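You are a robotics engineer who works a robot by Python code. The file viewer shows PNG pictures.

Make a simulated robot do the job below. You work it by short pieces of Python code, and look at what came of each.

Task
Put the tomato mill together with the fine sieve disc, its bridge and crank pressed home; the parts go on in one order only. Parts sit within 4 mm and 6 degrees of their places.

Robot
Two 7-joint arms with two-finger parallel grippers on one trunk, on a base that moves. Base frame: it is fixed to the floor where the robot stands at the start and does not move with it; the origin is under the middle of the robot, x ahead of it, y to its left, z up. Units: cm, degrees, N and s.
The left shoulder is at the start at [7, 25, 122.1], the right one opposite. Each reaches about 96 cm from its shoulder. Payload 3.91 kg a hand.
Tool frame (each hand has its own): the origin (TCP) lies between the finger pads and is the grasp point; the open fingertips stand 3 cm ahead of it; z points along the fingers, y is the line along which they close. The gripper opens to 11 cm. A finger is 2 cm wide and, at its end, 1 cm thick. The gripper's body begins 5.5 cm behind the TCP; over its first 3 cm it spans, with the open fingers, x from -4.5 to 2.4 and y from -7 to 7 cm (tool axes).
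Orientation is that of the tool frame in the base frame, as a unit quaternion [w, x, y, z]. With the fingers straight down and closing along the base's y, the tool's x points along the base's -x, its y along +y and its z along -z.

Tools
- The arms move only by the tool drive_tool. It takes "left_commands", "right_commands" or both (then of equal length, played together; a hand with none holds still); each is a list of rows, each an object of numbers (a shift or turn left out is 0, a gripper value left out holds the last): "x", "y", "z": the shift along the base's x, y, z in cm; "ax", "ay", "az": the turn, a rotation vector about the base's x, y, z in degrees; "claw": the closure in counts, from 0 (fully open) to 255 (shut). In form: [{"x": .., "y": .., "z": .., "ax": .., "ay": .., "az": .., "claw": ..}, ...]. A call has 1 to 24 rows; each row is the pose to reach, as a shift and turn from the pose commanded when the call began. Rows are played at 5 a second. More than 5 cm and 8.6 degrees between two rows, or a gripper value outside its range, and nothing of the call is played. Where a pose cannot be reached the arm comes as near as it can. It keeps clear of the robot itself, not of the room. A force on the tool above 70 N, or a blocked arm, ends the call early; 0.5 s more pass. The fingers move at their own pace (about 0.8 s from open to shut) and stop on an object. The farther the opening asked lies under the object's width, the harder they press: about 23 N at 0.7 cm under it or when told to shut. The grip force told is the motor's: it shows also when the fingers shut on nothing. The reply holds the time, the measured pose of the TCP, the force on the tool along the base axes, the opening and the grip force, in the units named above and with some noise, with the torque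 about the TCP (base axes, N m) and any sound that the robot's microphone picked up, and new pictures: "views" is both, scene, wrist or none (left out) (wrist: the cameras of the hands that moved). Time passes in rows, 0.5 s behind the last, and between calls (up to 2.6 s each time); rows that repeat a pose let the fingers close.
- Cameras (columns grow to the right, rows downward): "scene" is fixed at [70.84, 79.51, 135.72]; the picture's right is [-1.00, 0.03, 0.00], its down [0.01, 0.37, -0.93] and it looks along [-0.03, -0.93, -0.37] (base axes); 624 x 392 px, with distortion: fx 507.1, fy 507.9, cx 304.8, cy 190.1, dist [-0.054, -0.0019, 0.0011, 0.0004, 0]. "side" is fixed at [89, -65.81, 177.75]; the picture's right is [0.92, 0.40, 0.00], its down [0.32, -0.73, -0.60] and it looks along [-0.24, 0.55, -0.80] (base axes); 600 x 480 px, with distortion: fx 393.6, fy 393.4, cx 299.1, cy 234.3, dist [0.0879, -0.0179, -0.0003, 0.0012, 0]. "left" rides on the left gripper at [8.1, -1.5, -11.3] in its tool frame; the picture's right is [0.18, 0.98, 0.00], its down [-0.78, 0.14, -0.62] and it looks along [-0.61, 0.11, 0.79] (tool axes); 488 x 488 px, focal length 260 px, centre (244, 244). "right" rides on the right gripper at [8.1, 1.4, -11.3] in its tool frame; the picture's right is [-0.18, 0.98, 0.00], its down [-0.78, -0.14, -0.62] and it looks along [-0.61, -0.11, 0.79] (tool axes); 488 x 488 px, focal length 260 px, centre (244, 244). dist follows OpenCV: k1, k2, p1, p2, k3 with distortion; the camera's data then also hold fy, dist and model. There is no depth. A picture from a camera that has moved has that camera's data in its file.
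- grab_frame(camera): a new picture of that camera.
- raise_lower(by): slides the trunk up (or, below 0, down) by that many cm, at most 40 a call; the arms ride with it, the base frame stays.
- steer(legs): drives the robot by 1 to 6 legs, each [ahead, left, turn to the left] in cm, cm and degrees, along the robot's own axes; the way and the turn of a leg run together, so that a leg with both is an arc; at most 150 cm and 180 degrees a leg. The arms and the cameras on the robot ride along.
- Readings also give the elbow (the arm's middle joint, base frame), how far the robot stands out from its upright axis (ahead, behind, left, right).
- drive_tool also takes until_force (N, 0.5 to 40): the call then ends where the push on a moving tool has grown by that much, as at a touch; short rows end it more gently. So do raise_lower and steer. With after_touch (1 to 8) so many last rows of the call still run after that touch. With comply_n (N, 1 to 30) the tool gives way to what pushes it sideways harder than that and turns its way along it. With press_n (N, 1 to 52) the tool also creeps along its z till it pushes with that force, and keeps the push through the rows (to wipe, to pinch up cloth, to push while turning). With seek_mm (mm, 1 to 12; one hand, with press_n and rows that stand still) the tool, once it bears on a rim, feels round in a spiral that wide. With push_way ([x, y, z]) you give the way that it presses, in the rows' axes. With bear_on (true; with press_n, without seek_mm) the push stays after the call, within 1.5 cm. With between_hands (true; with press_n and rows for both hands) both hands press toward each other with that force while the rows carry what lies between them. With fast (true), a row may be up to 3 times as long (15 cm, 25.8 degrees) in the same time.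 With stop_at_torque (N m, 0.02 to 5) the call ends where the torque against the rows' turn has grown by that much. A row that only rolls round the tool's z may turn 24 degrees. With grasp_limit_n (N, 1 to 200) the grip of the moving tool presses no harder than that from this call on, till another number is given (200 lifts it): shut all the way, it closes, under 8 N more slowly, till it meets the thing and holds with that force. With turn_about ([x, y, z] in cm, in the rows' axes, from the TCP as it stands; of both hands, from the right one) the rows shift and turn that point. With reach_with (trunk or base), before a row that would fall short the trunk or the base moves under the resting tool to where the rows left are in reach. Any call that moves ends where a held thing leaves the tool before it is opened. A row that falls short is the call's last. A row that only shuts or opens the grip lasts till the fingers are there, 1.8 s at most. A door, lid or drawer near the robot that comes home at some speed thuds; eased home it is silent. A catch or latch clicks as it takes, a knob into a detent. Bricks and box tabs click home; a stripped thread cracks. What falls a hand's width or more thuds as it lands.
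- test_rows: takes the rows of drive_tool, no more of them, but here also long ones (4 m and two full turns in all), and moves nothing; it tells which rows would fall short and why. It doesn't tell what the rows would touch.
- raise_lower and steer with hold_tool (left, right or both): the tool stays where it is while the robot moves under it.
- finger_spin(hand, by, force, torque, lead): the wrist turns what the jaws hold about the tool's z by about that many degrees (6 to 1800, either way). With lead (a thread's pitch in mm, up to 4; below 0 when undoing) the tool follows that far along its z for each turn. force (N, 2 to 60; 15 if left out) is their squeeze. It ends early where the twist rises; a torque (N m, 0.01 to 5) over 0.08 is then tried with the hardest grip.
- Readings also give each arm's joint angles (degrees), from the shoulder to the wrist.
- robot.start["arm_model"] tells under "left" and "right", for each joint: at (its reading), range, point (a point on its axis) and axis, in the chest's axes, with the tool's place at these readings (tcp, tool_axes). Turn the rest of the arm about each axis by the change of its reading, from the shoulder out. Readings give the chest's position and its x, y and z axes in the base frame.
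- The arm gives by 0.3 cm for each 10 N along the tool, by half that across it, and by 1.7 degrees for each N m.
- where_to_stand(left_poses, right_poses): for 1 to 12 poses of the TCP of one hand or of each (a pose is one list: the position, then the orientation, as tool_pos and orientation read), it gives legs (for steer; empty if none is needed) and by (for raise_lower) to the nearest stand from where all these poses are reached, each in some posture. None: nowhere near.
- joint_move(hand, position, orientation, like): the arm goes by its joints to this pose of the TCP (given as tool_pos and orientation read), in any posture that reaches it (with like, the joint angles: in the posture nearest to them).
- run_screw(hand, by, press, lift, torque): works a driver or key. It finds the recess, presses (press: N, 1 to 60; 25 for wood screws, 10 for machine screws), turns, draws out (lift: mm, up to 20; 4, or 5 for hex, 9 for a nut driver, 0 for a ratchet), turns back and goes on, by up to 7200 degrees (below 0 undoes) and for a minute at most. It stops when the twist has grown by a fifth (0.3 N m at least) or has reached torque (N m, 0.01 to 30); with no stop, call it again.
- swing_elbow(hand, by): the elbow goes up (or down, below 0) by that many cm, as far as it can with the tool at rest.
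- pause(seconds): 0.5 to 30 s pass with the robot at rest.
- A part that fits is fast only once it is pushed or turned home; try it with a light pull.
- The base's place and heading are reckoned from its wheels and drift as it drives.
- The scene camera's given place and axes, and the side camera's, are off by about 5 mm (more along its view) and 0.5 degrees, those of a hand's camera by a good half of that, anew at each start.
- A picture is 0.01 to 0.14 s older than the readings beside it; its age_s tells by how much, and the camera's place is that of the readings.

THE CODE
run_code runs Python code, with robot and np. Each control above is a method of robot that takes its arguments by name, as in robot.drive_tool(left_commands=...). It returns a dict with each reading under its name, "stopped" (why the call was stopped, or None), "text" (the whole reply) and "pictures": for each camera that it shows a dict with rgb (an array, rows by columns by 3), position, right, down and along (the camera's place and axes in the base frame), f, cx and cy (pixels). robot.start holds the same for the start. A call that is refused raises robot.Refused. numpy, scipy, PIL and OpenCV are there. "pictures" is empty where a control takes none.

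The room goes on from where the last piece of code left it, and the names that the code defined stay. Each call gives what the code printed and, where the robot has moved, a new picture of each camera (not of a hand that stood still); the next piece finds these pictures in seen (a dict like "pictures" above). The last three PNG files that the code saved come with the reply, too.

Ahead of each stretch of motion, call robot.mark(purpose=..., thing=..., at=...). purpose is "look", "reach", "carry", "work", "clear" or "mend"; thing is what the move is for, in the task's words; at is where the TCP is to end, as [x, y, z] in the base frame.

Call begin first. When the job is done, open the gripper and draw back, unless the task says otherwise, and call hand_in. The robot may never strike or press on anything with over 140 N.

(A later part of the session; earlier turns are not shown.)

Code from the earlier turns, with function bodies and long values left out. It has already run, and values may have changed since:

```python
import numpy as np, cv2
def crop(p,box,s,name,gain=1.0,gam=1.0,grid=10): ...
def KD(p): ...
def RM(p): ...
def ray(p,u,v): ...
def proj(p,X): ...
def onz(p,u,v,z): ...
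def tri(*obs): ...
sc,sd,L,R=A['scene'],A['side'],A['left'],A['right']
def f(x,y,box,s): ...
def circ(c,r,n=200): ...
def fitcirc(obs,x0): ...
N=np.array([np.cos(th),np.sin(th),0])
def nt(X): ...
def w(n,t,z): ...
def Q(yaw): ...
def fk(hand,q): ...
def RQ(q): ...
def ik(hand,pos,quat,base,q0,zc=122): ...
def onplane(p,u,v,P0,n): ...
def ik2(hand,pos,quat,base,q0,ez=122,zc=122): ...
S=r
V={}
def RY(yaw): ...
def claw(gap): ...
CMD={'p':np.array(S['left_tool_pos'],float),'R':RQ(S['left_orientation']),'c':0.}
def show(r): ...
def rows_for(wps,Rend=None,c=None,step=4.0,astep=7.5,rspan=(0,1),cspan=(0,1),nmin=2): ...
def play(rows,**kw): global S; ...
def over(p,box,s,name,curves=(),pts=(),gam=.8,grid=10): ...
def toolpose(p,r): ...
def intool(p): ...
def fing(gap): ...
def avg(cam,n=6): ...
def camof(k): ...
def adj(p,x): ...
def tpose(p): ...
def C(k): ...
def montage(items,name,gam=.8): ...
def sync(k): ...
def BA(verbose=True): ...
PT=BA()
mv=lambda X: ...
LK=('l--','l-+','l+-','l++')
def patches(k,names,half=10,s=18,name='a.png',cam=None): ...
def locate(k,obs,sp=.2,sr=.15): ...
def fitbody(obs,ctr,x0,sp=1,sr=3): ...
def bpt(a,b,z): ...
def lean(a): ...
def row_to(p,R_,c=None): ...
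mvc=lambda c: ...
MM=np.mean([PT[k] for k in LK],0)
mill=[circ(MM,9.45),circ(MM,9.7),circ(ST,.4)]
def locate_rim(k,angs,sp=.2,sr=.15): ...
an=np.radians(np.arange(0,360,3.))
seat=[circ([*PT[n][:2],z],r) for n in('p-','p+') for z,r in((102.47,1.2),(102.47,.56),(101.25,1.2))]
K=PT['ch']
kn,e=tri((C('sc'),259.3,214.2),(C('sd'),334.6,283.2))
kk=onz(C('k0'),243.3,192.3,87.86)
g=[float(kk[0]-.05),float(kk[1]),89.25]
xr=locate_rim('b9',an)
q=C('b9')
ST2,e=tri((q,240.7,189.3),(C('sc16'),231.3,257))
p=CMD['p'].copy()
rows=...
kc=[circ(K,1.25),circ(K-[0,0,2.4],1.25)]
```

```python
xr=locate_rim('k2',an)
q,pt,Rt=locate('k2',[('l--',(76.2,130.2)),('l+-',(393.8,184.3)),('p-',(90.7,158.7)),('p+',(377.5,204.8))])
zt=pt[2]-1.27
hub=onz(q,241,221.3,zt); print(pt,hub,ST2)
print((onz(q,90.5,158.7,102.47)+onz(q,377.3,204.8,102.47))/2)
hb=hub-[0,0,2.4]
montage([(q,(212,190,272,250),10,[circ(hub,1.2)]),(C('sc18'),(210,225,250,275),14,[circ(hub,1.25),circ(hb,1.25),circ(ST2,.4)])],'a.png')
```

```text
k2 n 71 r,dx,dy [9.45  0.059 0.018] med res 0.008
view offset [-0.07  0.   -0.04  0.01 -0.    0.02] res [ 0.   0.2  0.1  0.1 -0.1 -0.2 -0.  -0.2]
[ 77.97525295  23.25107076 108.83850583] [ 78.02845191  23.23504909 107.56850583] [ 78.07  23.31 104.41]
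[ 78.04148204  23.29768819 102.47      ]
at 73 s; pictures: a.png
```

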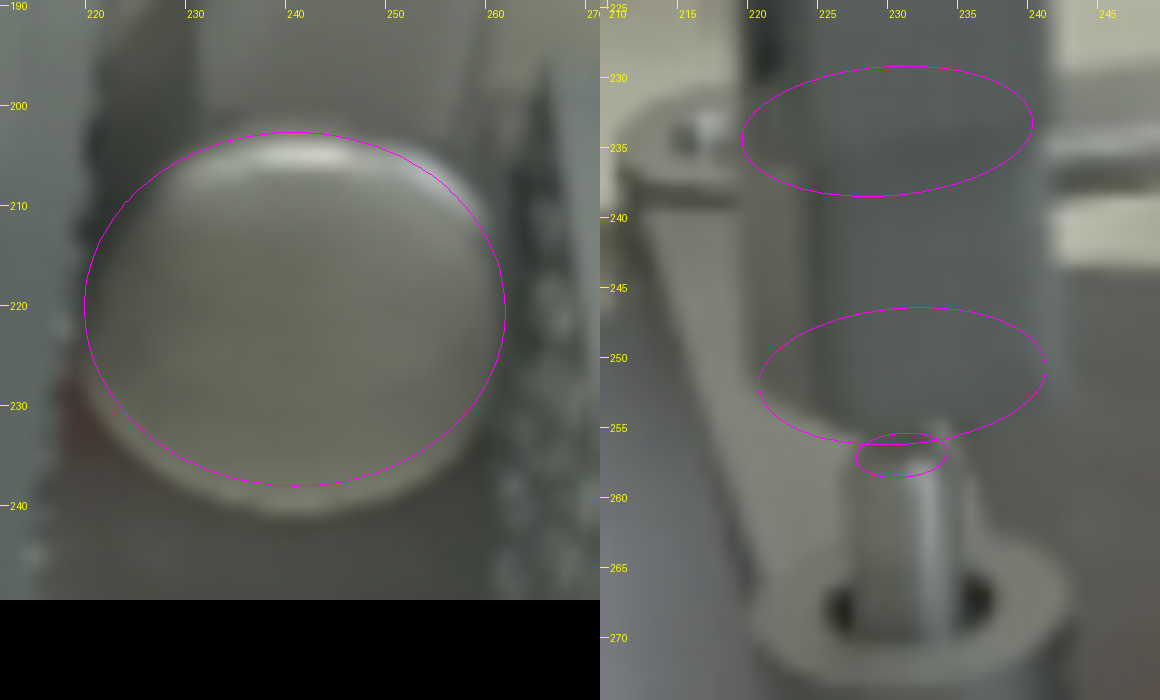

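```python
robot.mark(purpose="work",thing="crank",at=[78.05,23.31,106.7])
rows=[dict(x=.01,y=.05,z=z) for z in (-.4,-.8,-1.1,-1.4,-1.7,-2.0,-2.3,-2.6,-2.8)]
play(rows,until_force=8)
V['k3']=avg('left',4); sync('k3'); V['sc19']=avg('scene',6); V['sd19']=avg('side',6)
crop(V['k3'],(40,0,440,280),3,'a.png',grid=20,gam=.8)
montage([(C('sc19'),(210,205,300,295),9),(C('sd19'),(360,110,420,170),12)],'b.png')
```

```text
t 75.0 pos [77.85, 23.23, 106.87] yaw,p,r [15.4  -0.14  0.21] F [1.4, 1.0, 1.7] M [0.07, -0.07, 0.02] gap 2.51 gf 22.9 
  q [81.1, 75.2, -72.9, 92.7, -92.2, 98.5, -147.5] el [41.59, 31.79, 120.63] chest [22.9, -31.08, 121.82] stop stopped in row 9 (left hand): the force on the tool changed by as much as was asked; the commanded pose now lies on the row's line, as far along as the tool got
  > left joints allow a turn about the tool's z of: [20.0, -320.0]
  > heard: snap
  > stopped in row 9 (left hand): the force on the tool changed by as much as was asked; the commanded pose now lies on the row's line, as far along as the tool got
  cmd [ 77.85  23.23 106.87]
sync [ 78.01  23.3  106.68] [15.35 -0.02  0.17]
at 75 s; pictures: scene, left, side, a.png, b.png
```

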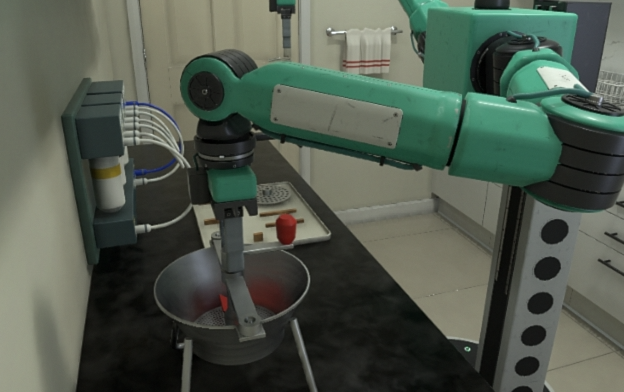

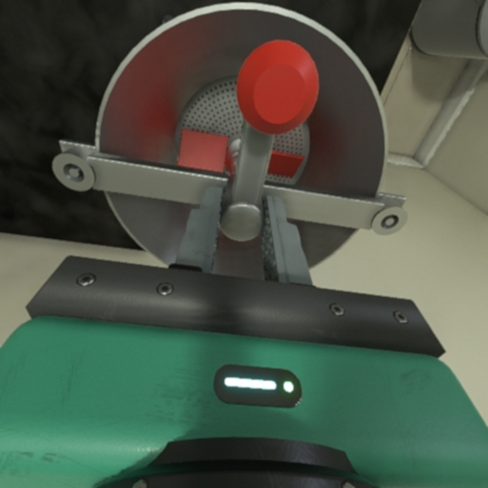

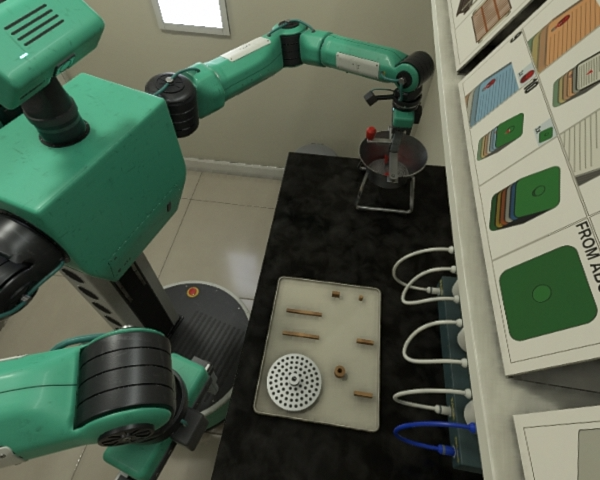

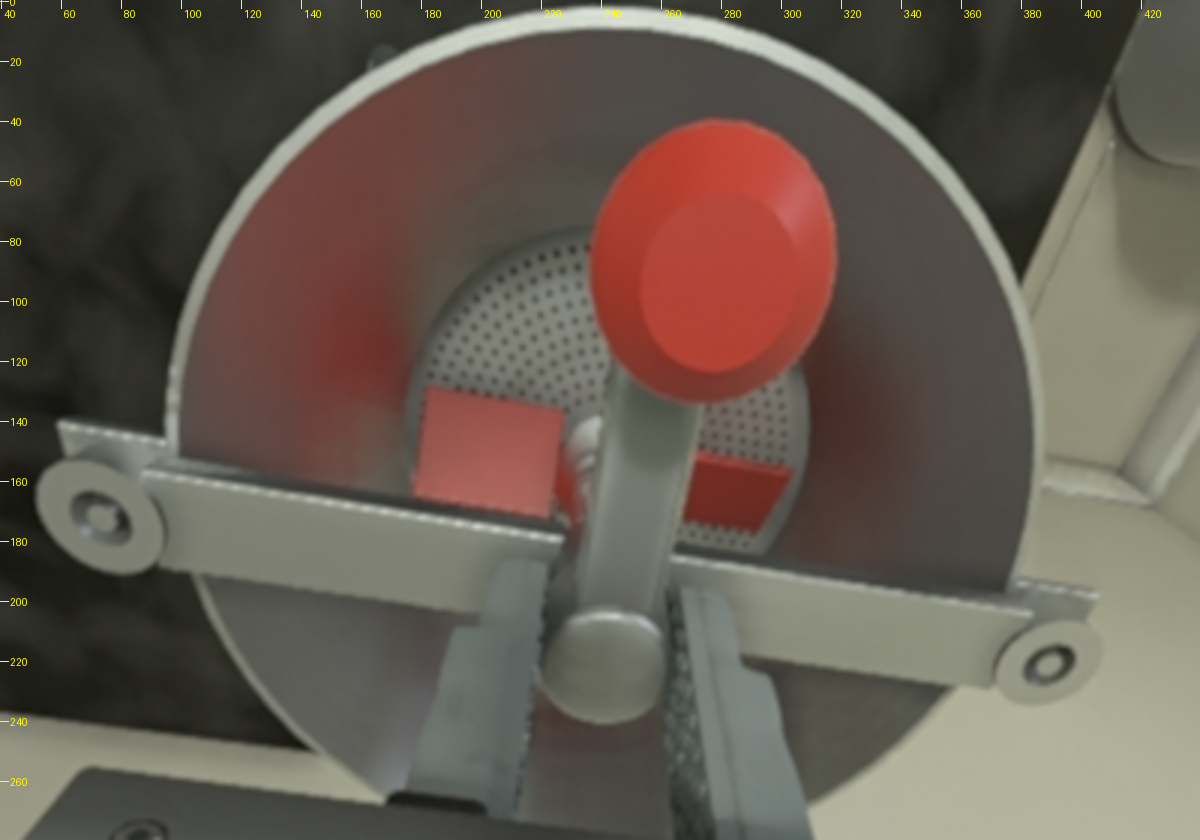

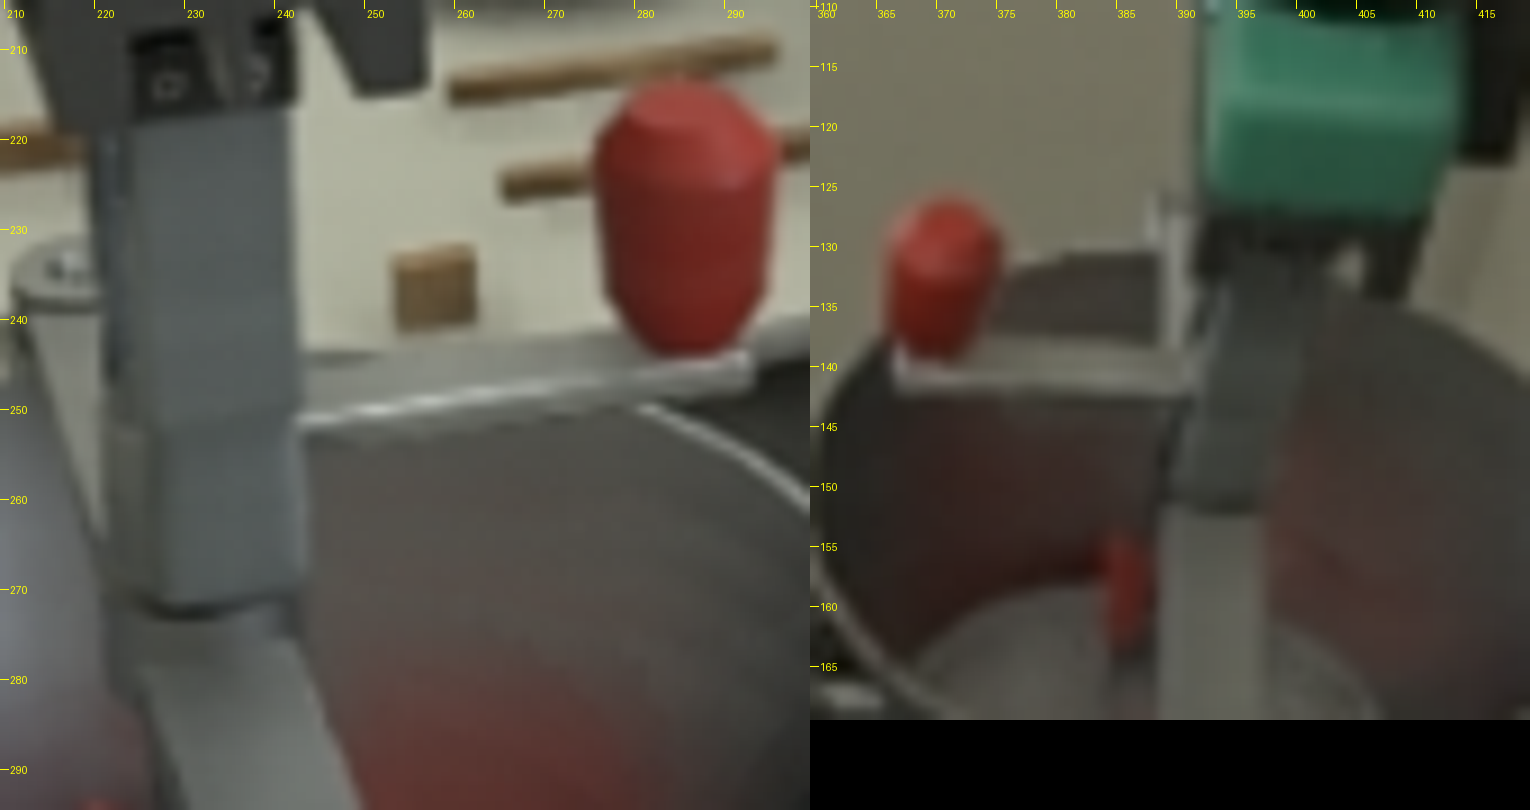

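```python
robot.mark(purpose="work",thing="crank",at=[78.01,23.3,106.75])
play([dict(x=0,y=0,z=z) for z in (.07,.13,.13,.13)])
V['k4']=avg('left',4); sync('k4'); V['sc20']=avg('scene',6)
montage([(C('sc19'),(205,205,300,345),7),(C('sc20'),(205,205,300,345),7)],'b.png')
```

```text
t 75.8 pos [77.82, 23.41, 106.82] yaw,p,r [15.29 -0.13  0.1 ] F [1.2, -0.4, -1.2] M [0.01, -0.06, -0.02] gap 2.51 gf 22.9 
  q [81.0, 75.4, -72.8, 92.8, -92.1, 98.4, -147.6] el [41.66, 32.1, 120.86] chest [22.93, -31.07, 121.82] stop None
  > left_mean force: [0.92, -0.5, -1.98]
  > right_mean force: [-0.04, -0.35, -0.22]
  > left joints allow a turn about the tool's z of: [20.0, -320.0]
  cmd [ 78.01  23.3  106.81]
sync [ 77.92  23.37 106.67] [15.32 -0.08  0.11]
at 76 s; pictures: scene, side, b.png
```

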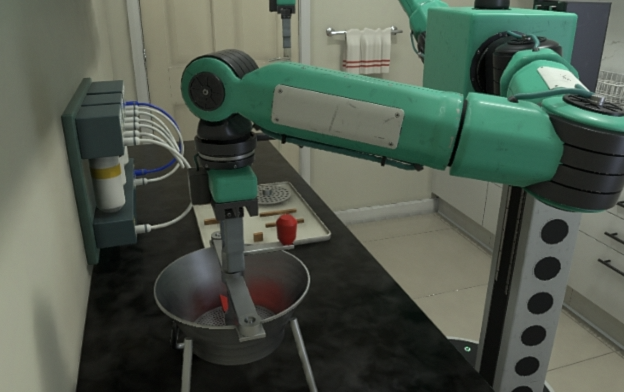

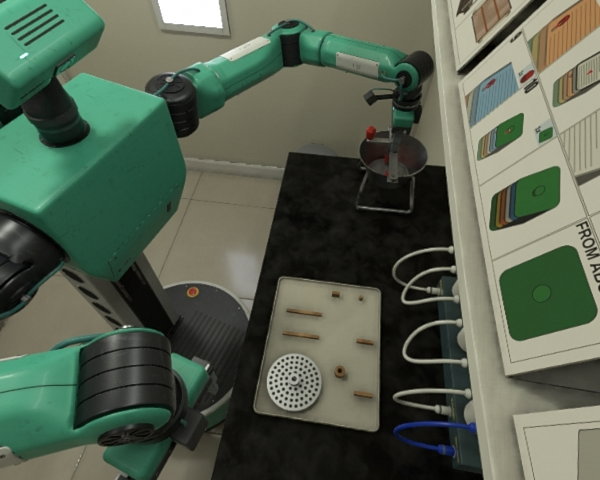

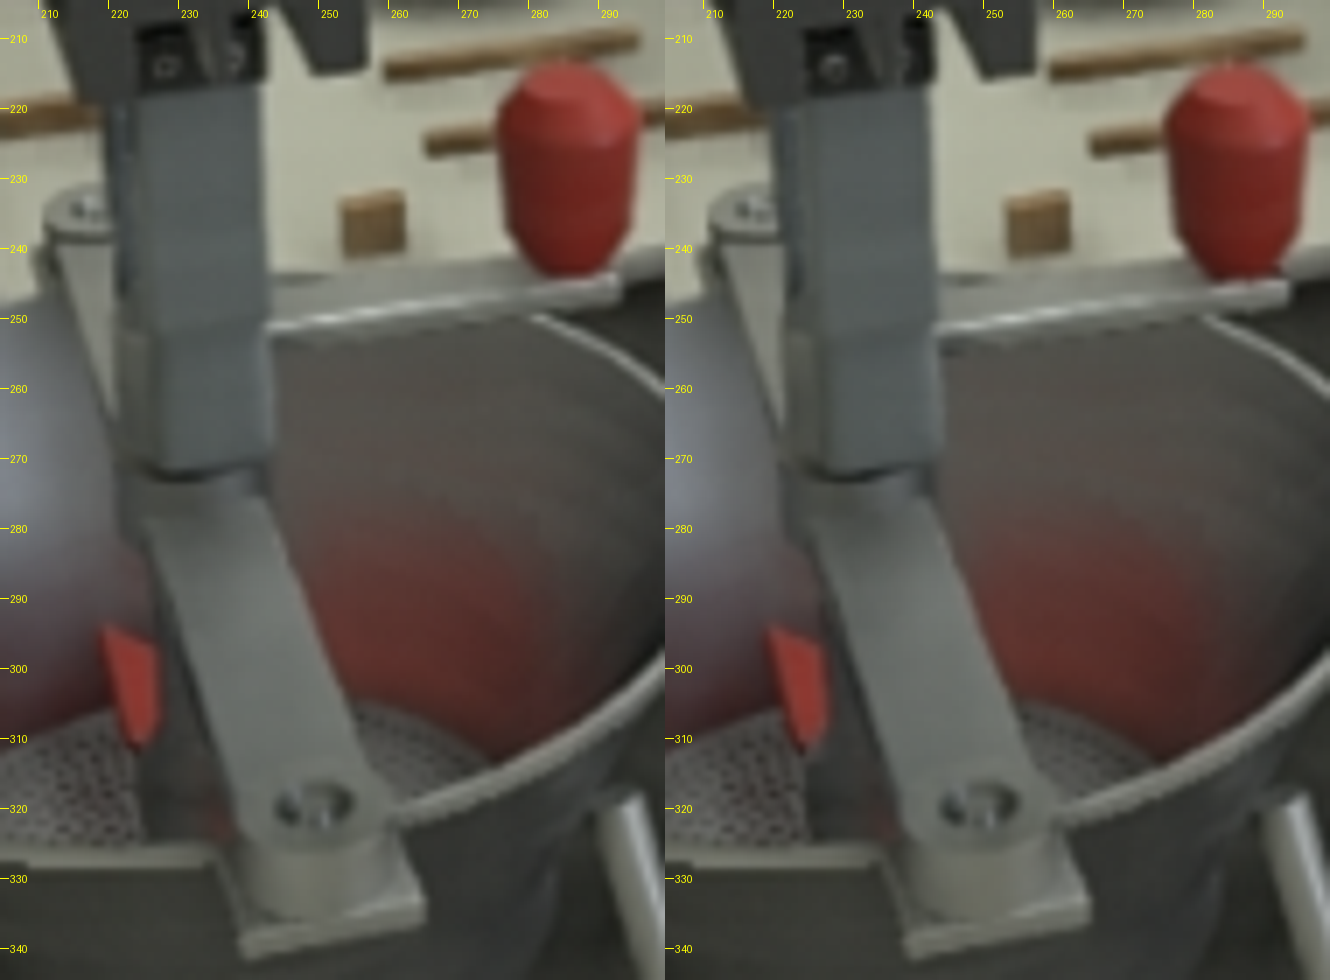

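```python
p=CMD['p'].copy(); e=w(68,1.2,119)
robot.mark(purpose="clear",thing="crank",at=e.tolist())
rows=[dict(x=0,y=0,z=-.06,claw=claw(5.5))]
CMD['c']=claw(5.5)
rows+=rows_for([p+[0,0,2.5],w(77,1.2,113.5),e],RY(15.5),0,step=3.5)
play(rows)
V['f']=avg('left',6); sync('f'); V['scf']=avg('scene',8); V['sdf']=avg('side',8)
kt=np.array([78.07,23.31,105.4])
over(C('scf'),(145,200,320,375),6,'a.png',[circ(kt,1.25),circ(MM,9.6)],[PT['p-'],PT['p+']],gam=.75,grid=20)
crop(V['f'],(130,110,370,290),4.6,'b.png',gam=.8,grid=20)
montage([(sd,(240,110,450,440),3.2),(V['sdf'],(240,110,450,440),3.2)],'c.png')
```

```text
t 78.7 pos [64.97, 19.73, 119.31] yaw,p,r [15.63  0.23  0.03] F [0.2, -0.4, 0.4] M [0.02, -0.02, 0.01] gap 11.01 gf 0.0 
  q [89.3, 86.5, -62.7, 112.0, -79.4, 114.6, -136.2] el [34.08, 33.74, 122.69] chest [22.97, -31.08, 121.83] stop None
  > left joints allow a turn about the tool's z of: [30.0, -300.0]
  cmd [ 65.1   19.67 119.  ]
sync [ 65.08  19.82 119.19] [15.64  0.1   0.06]
at 79 s; pictures: scene, left, side, a.png, b.png, c.png
```

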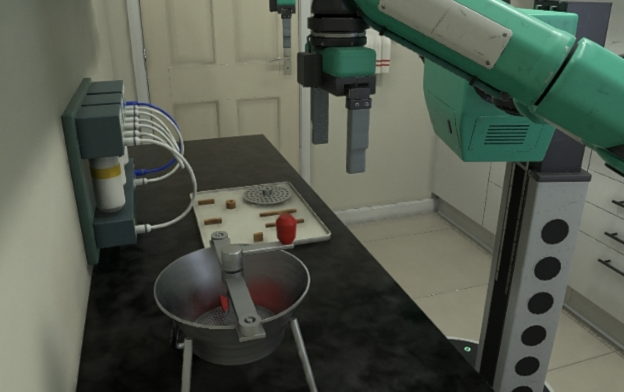

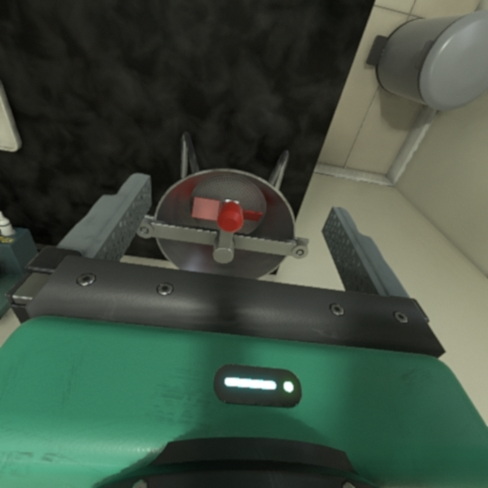

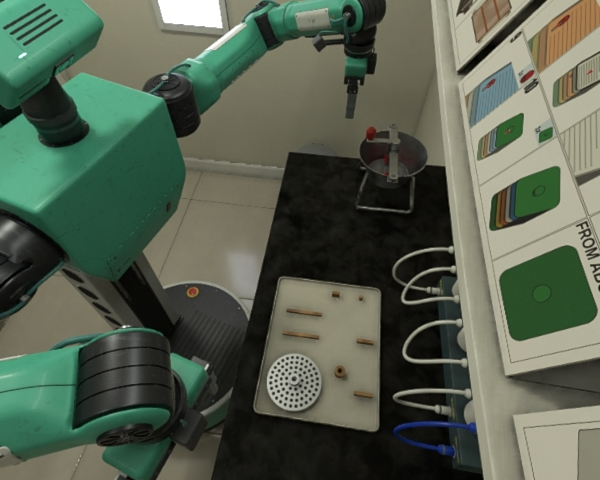

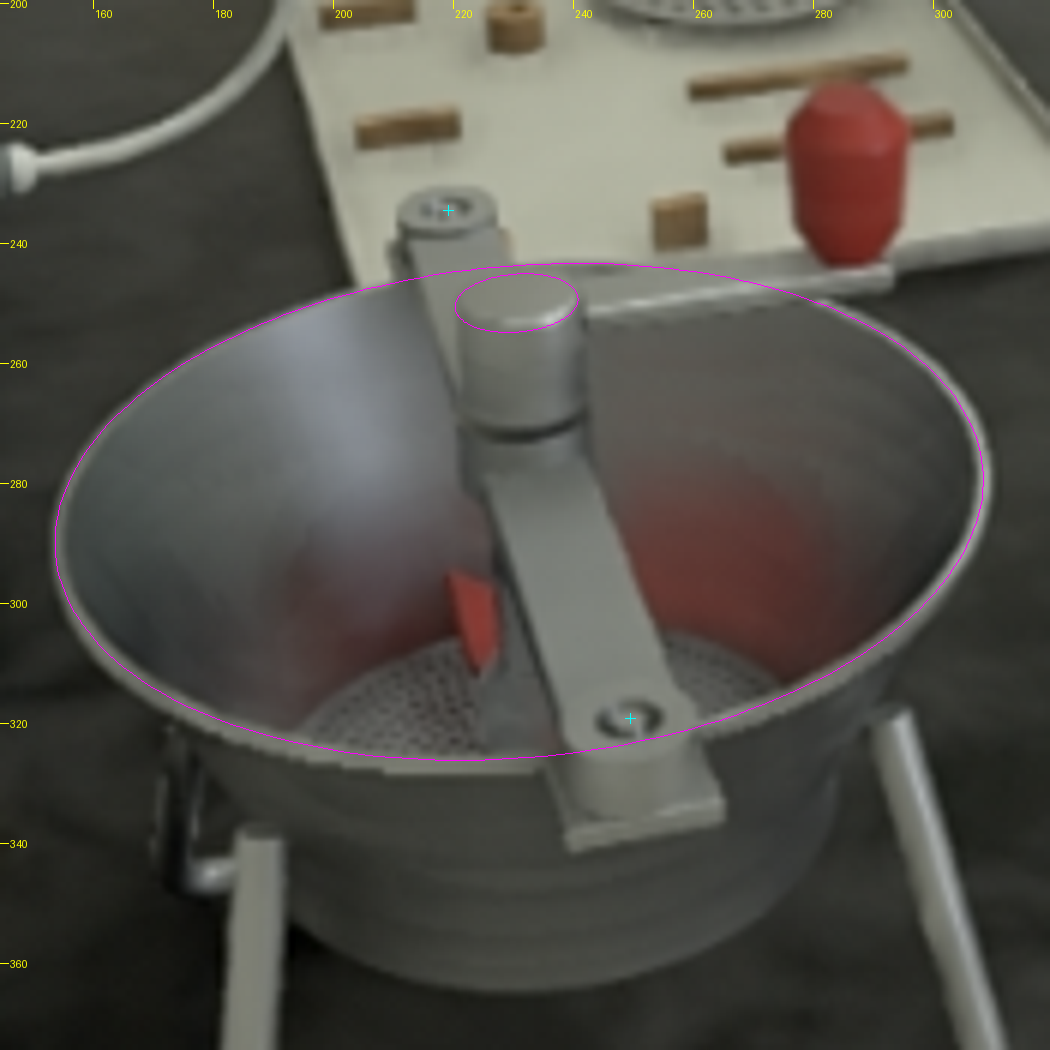

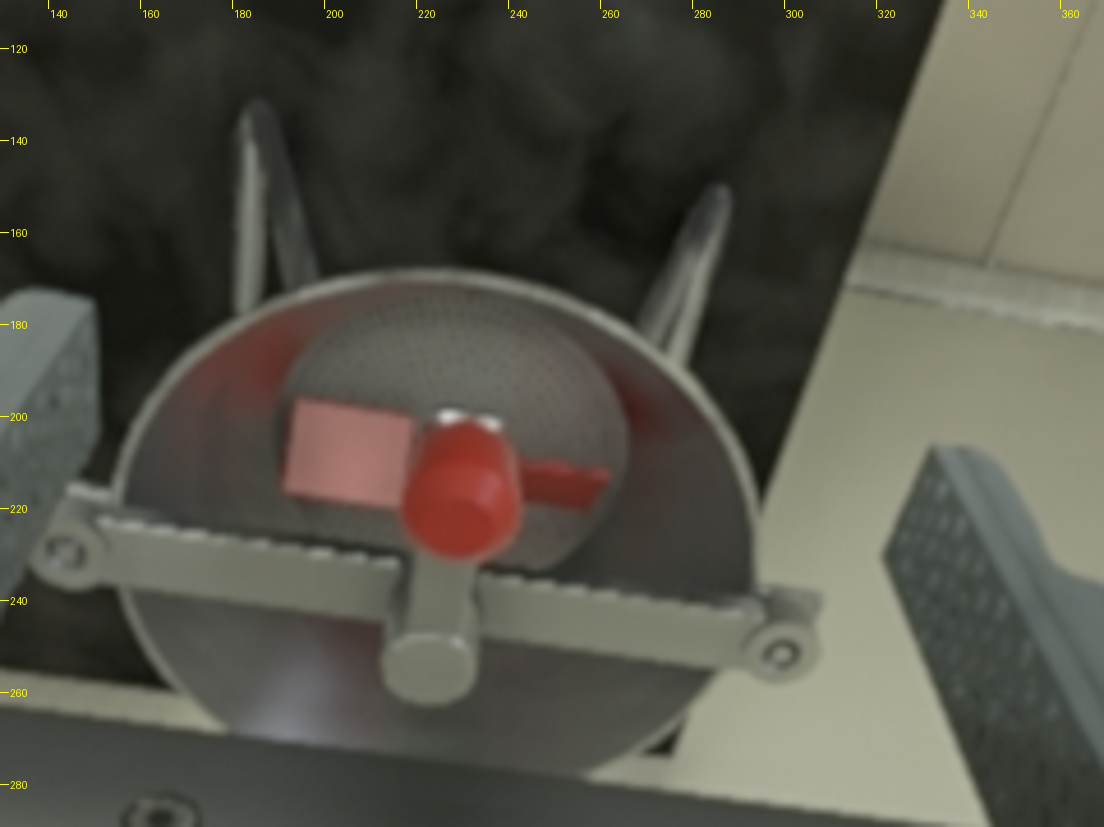

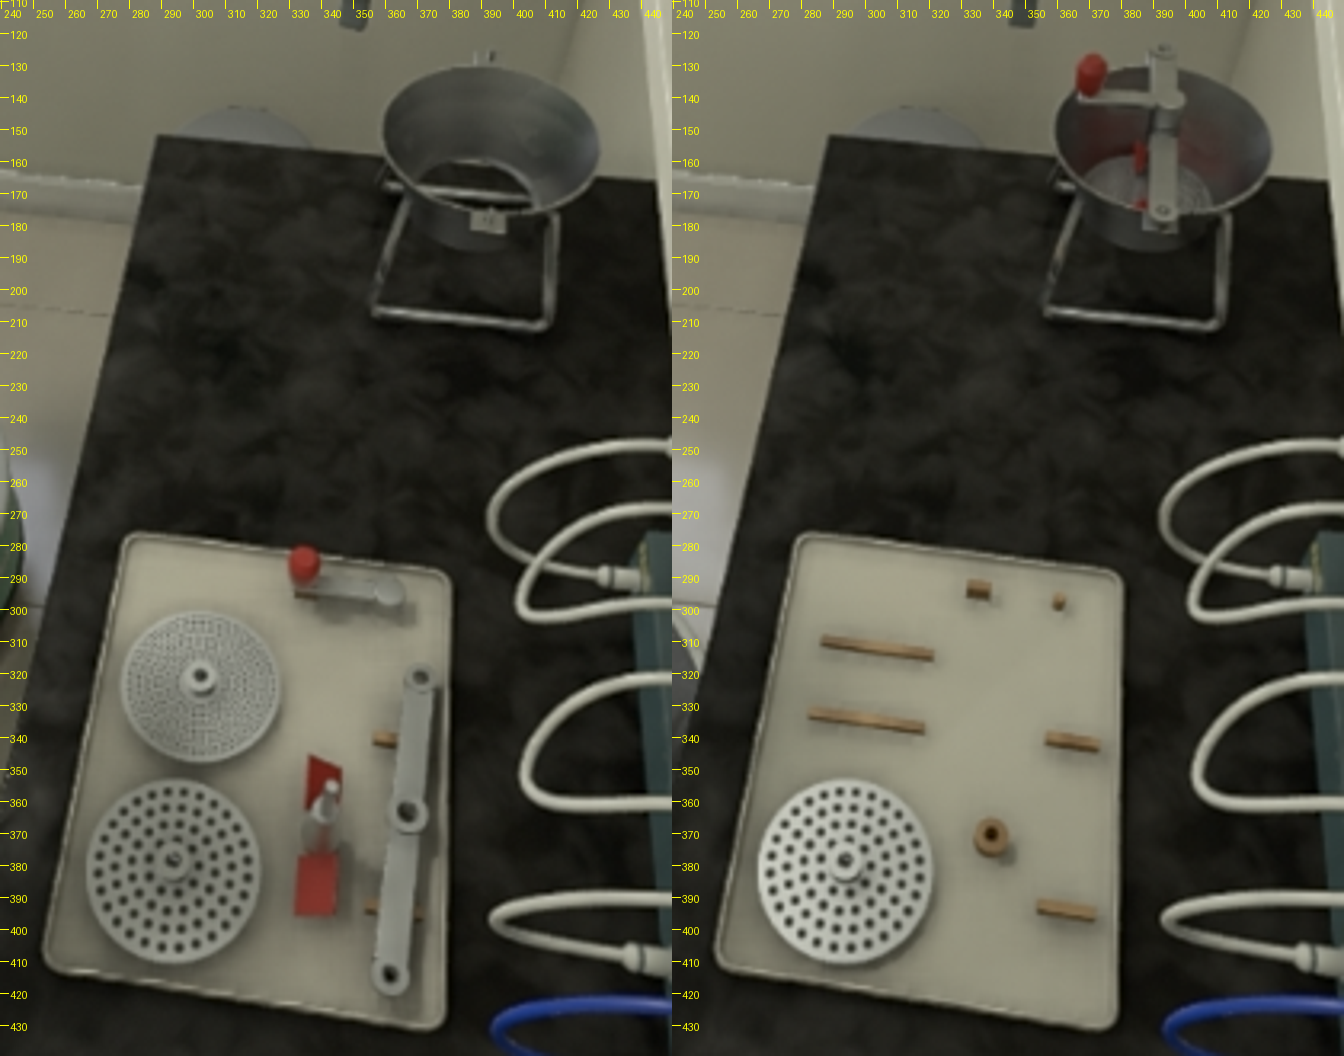

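Request:
hand_in()

```text
Handed in.
```

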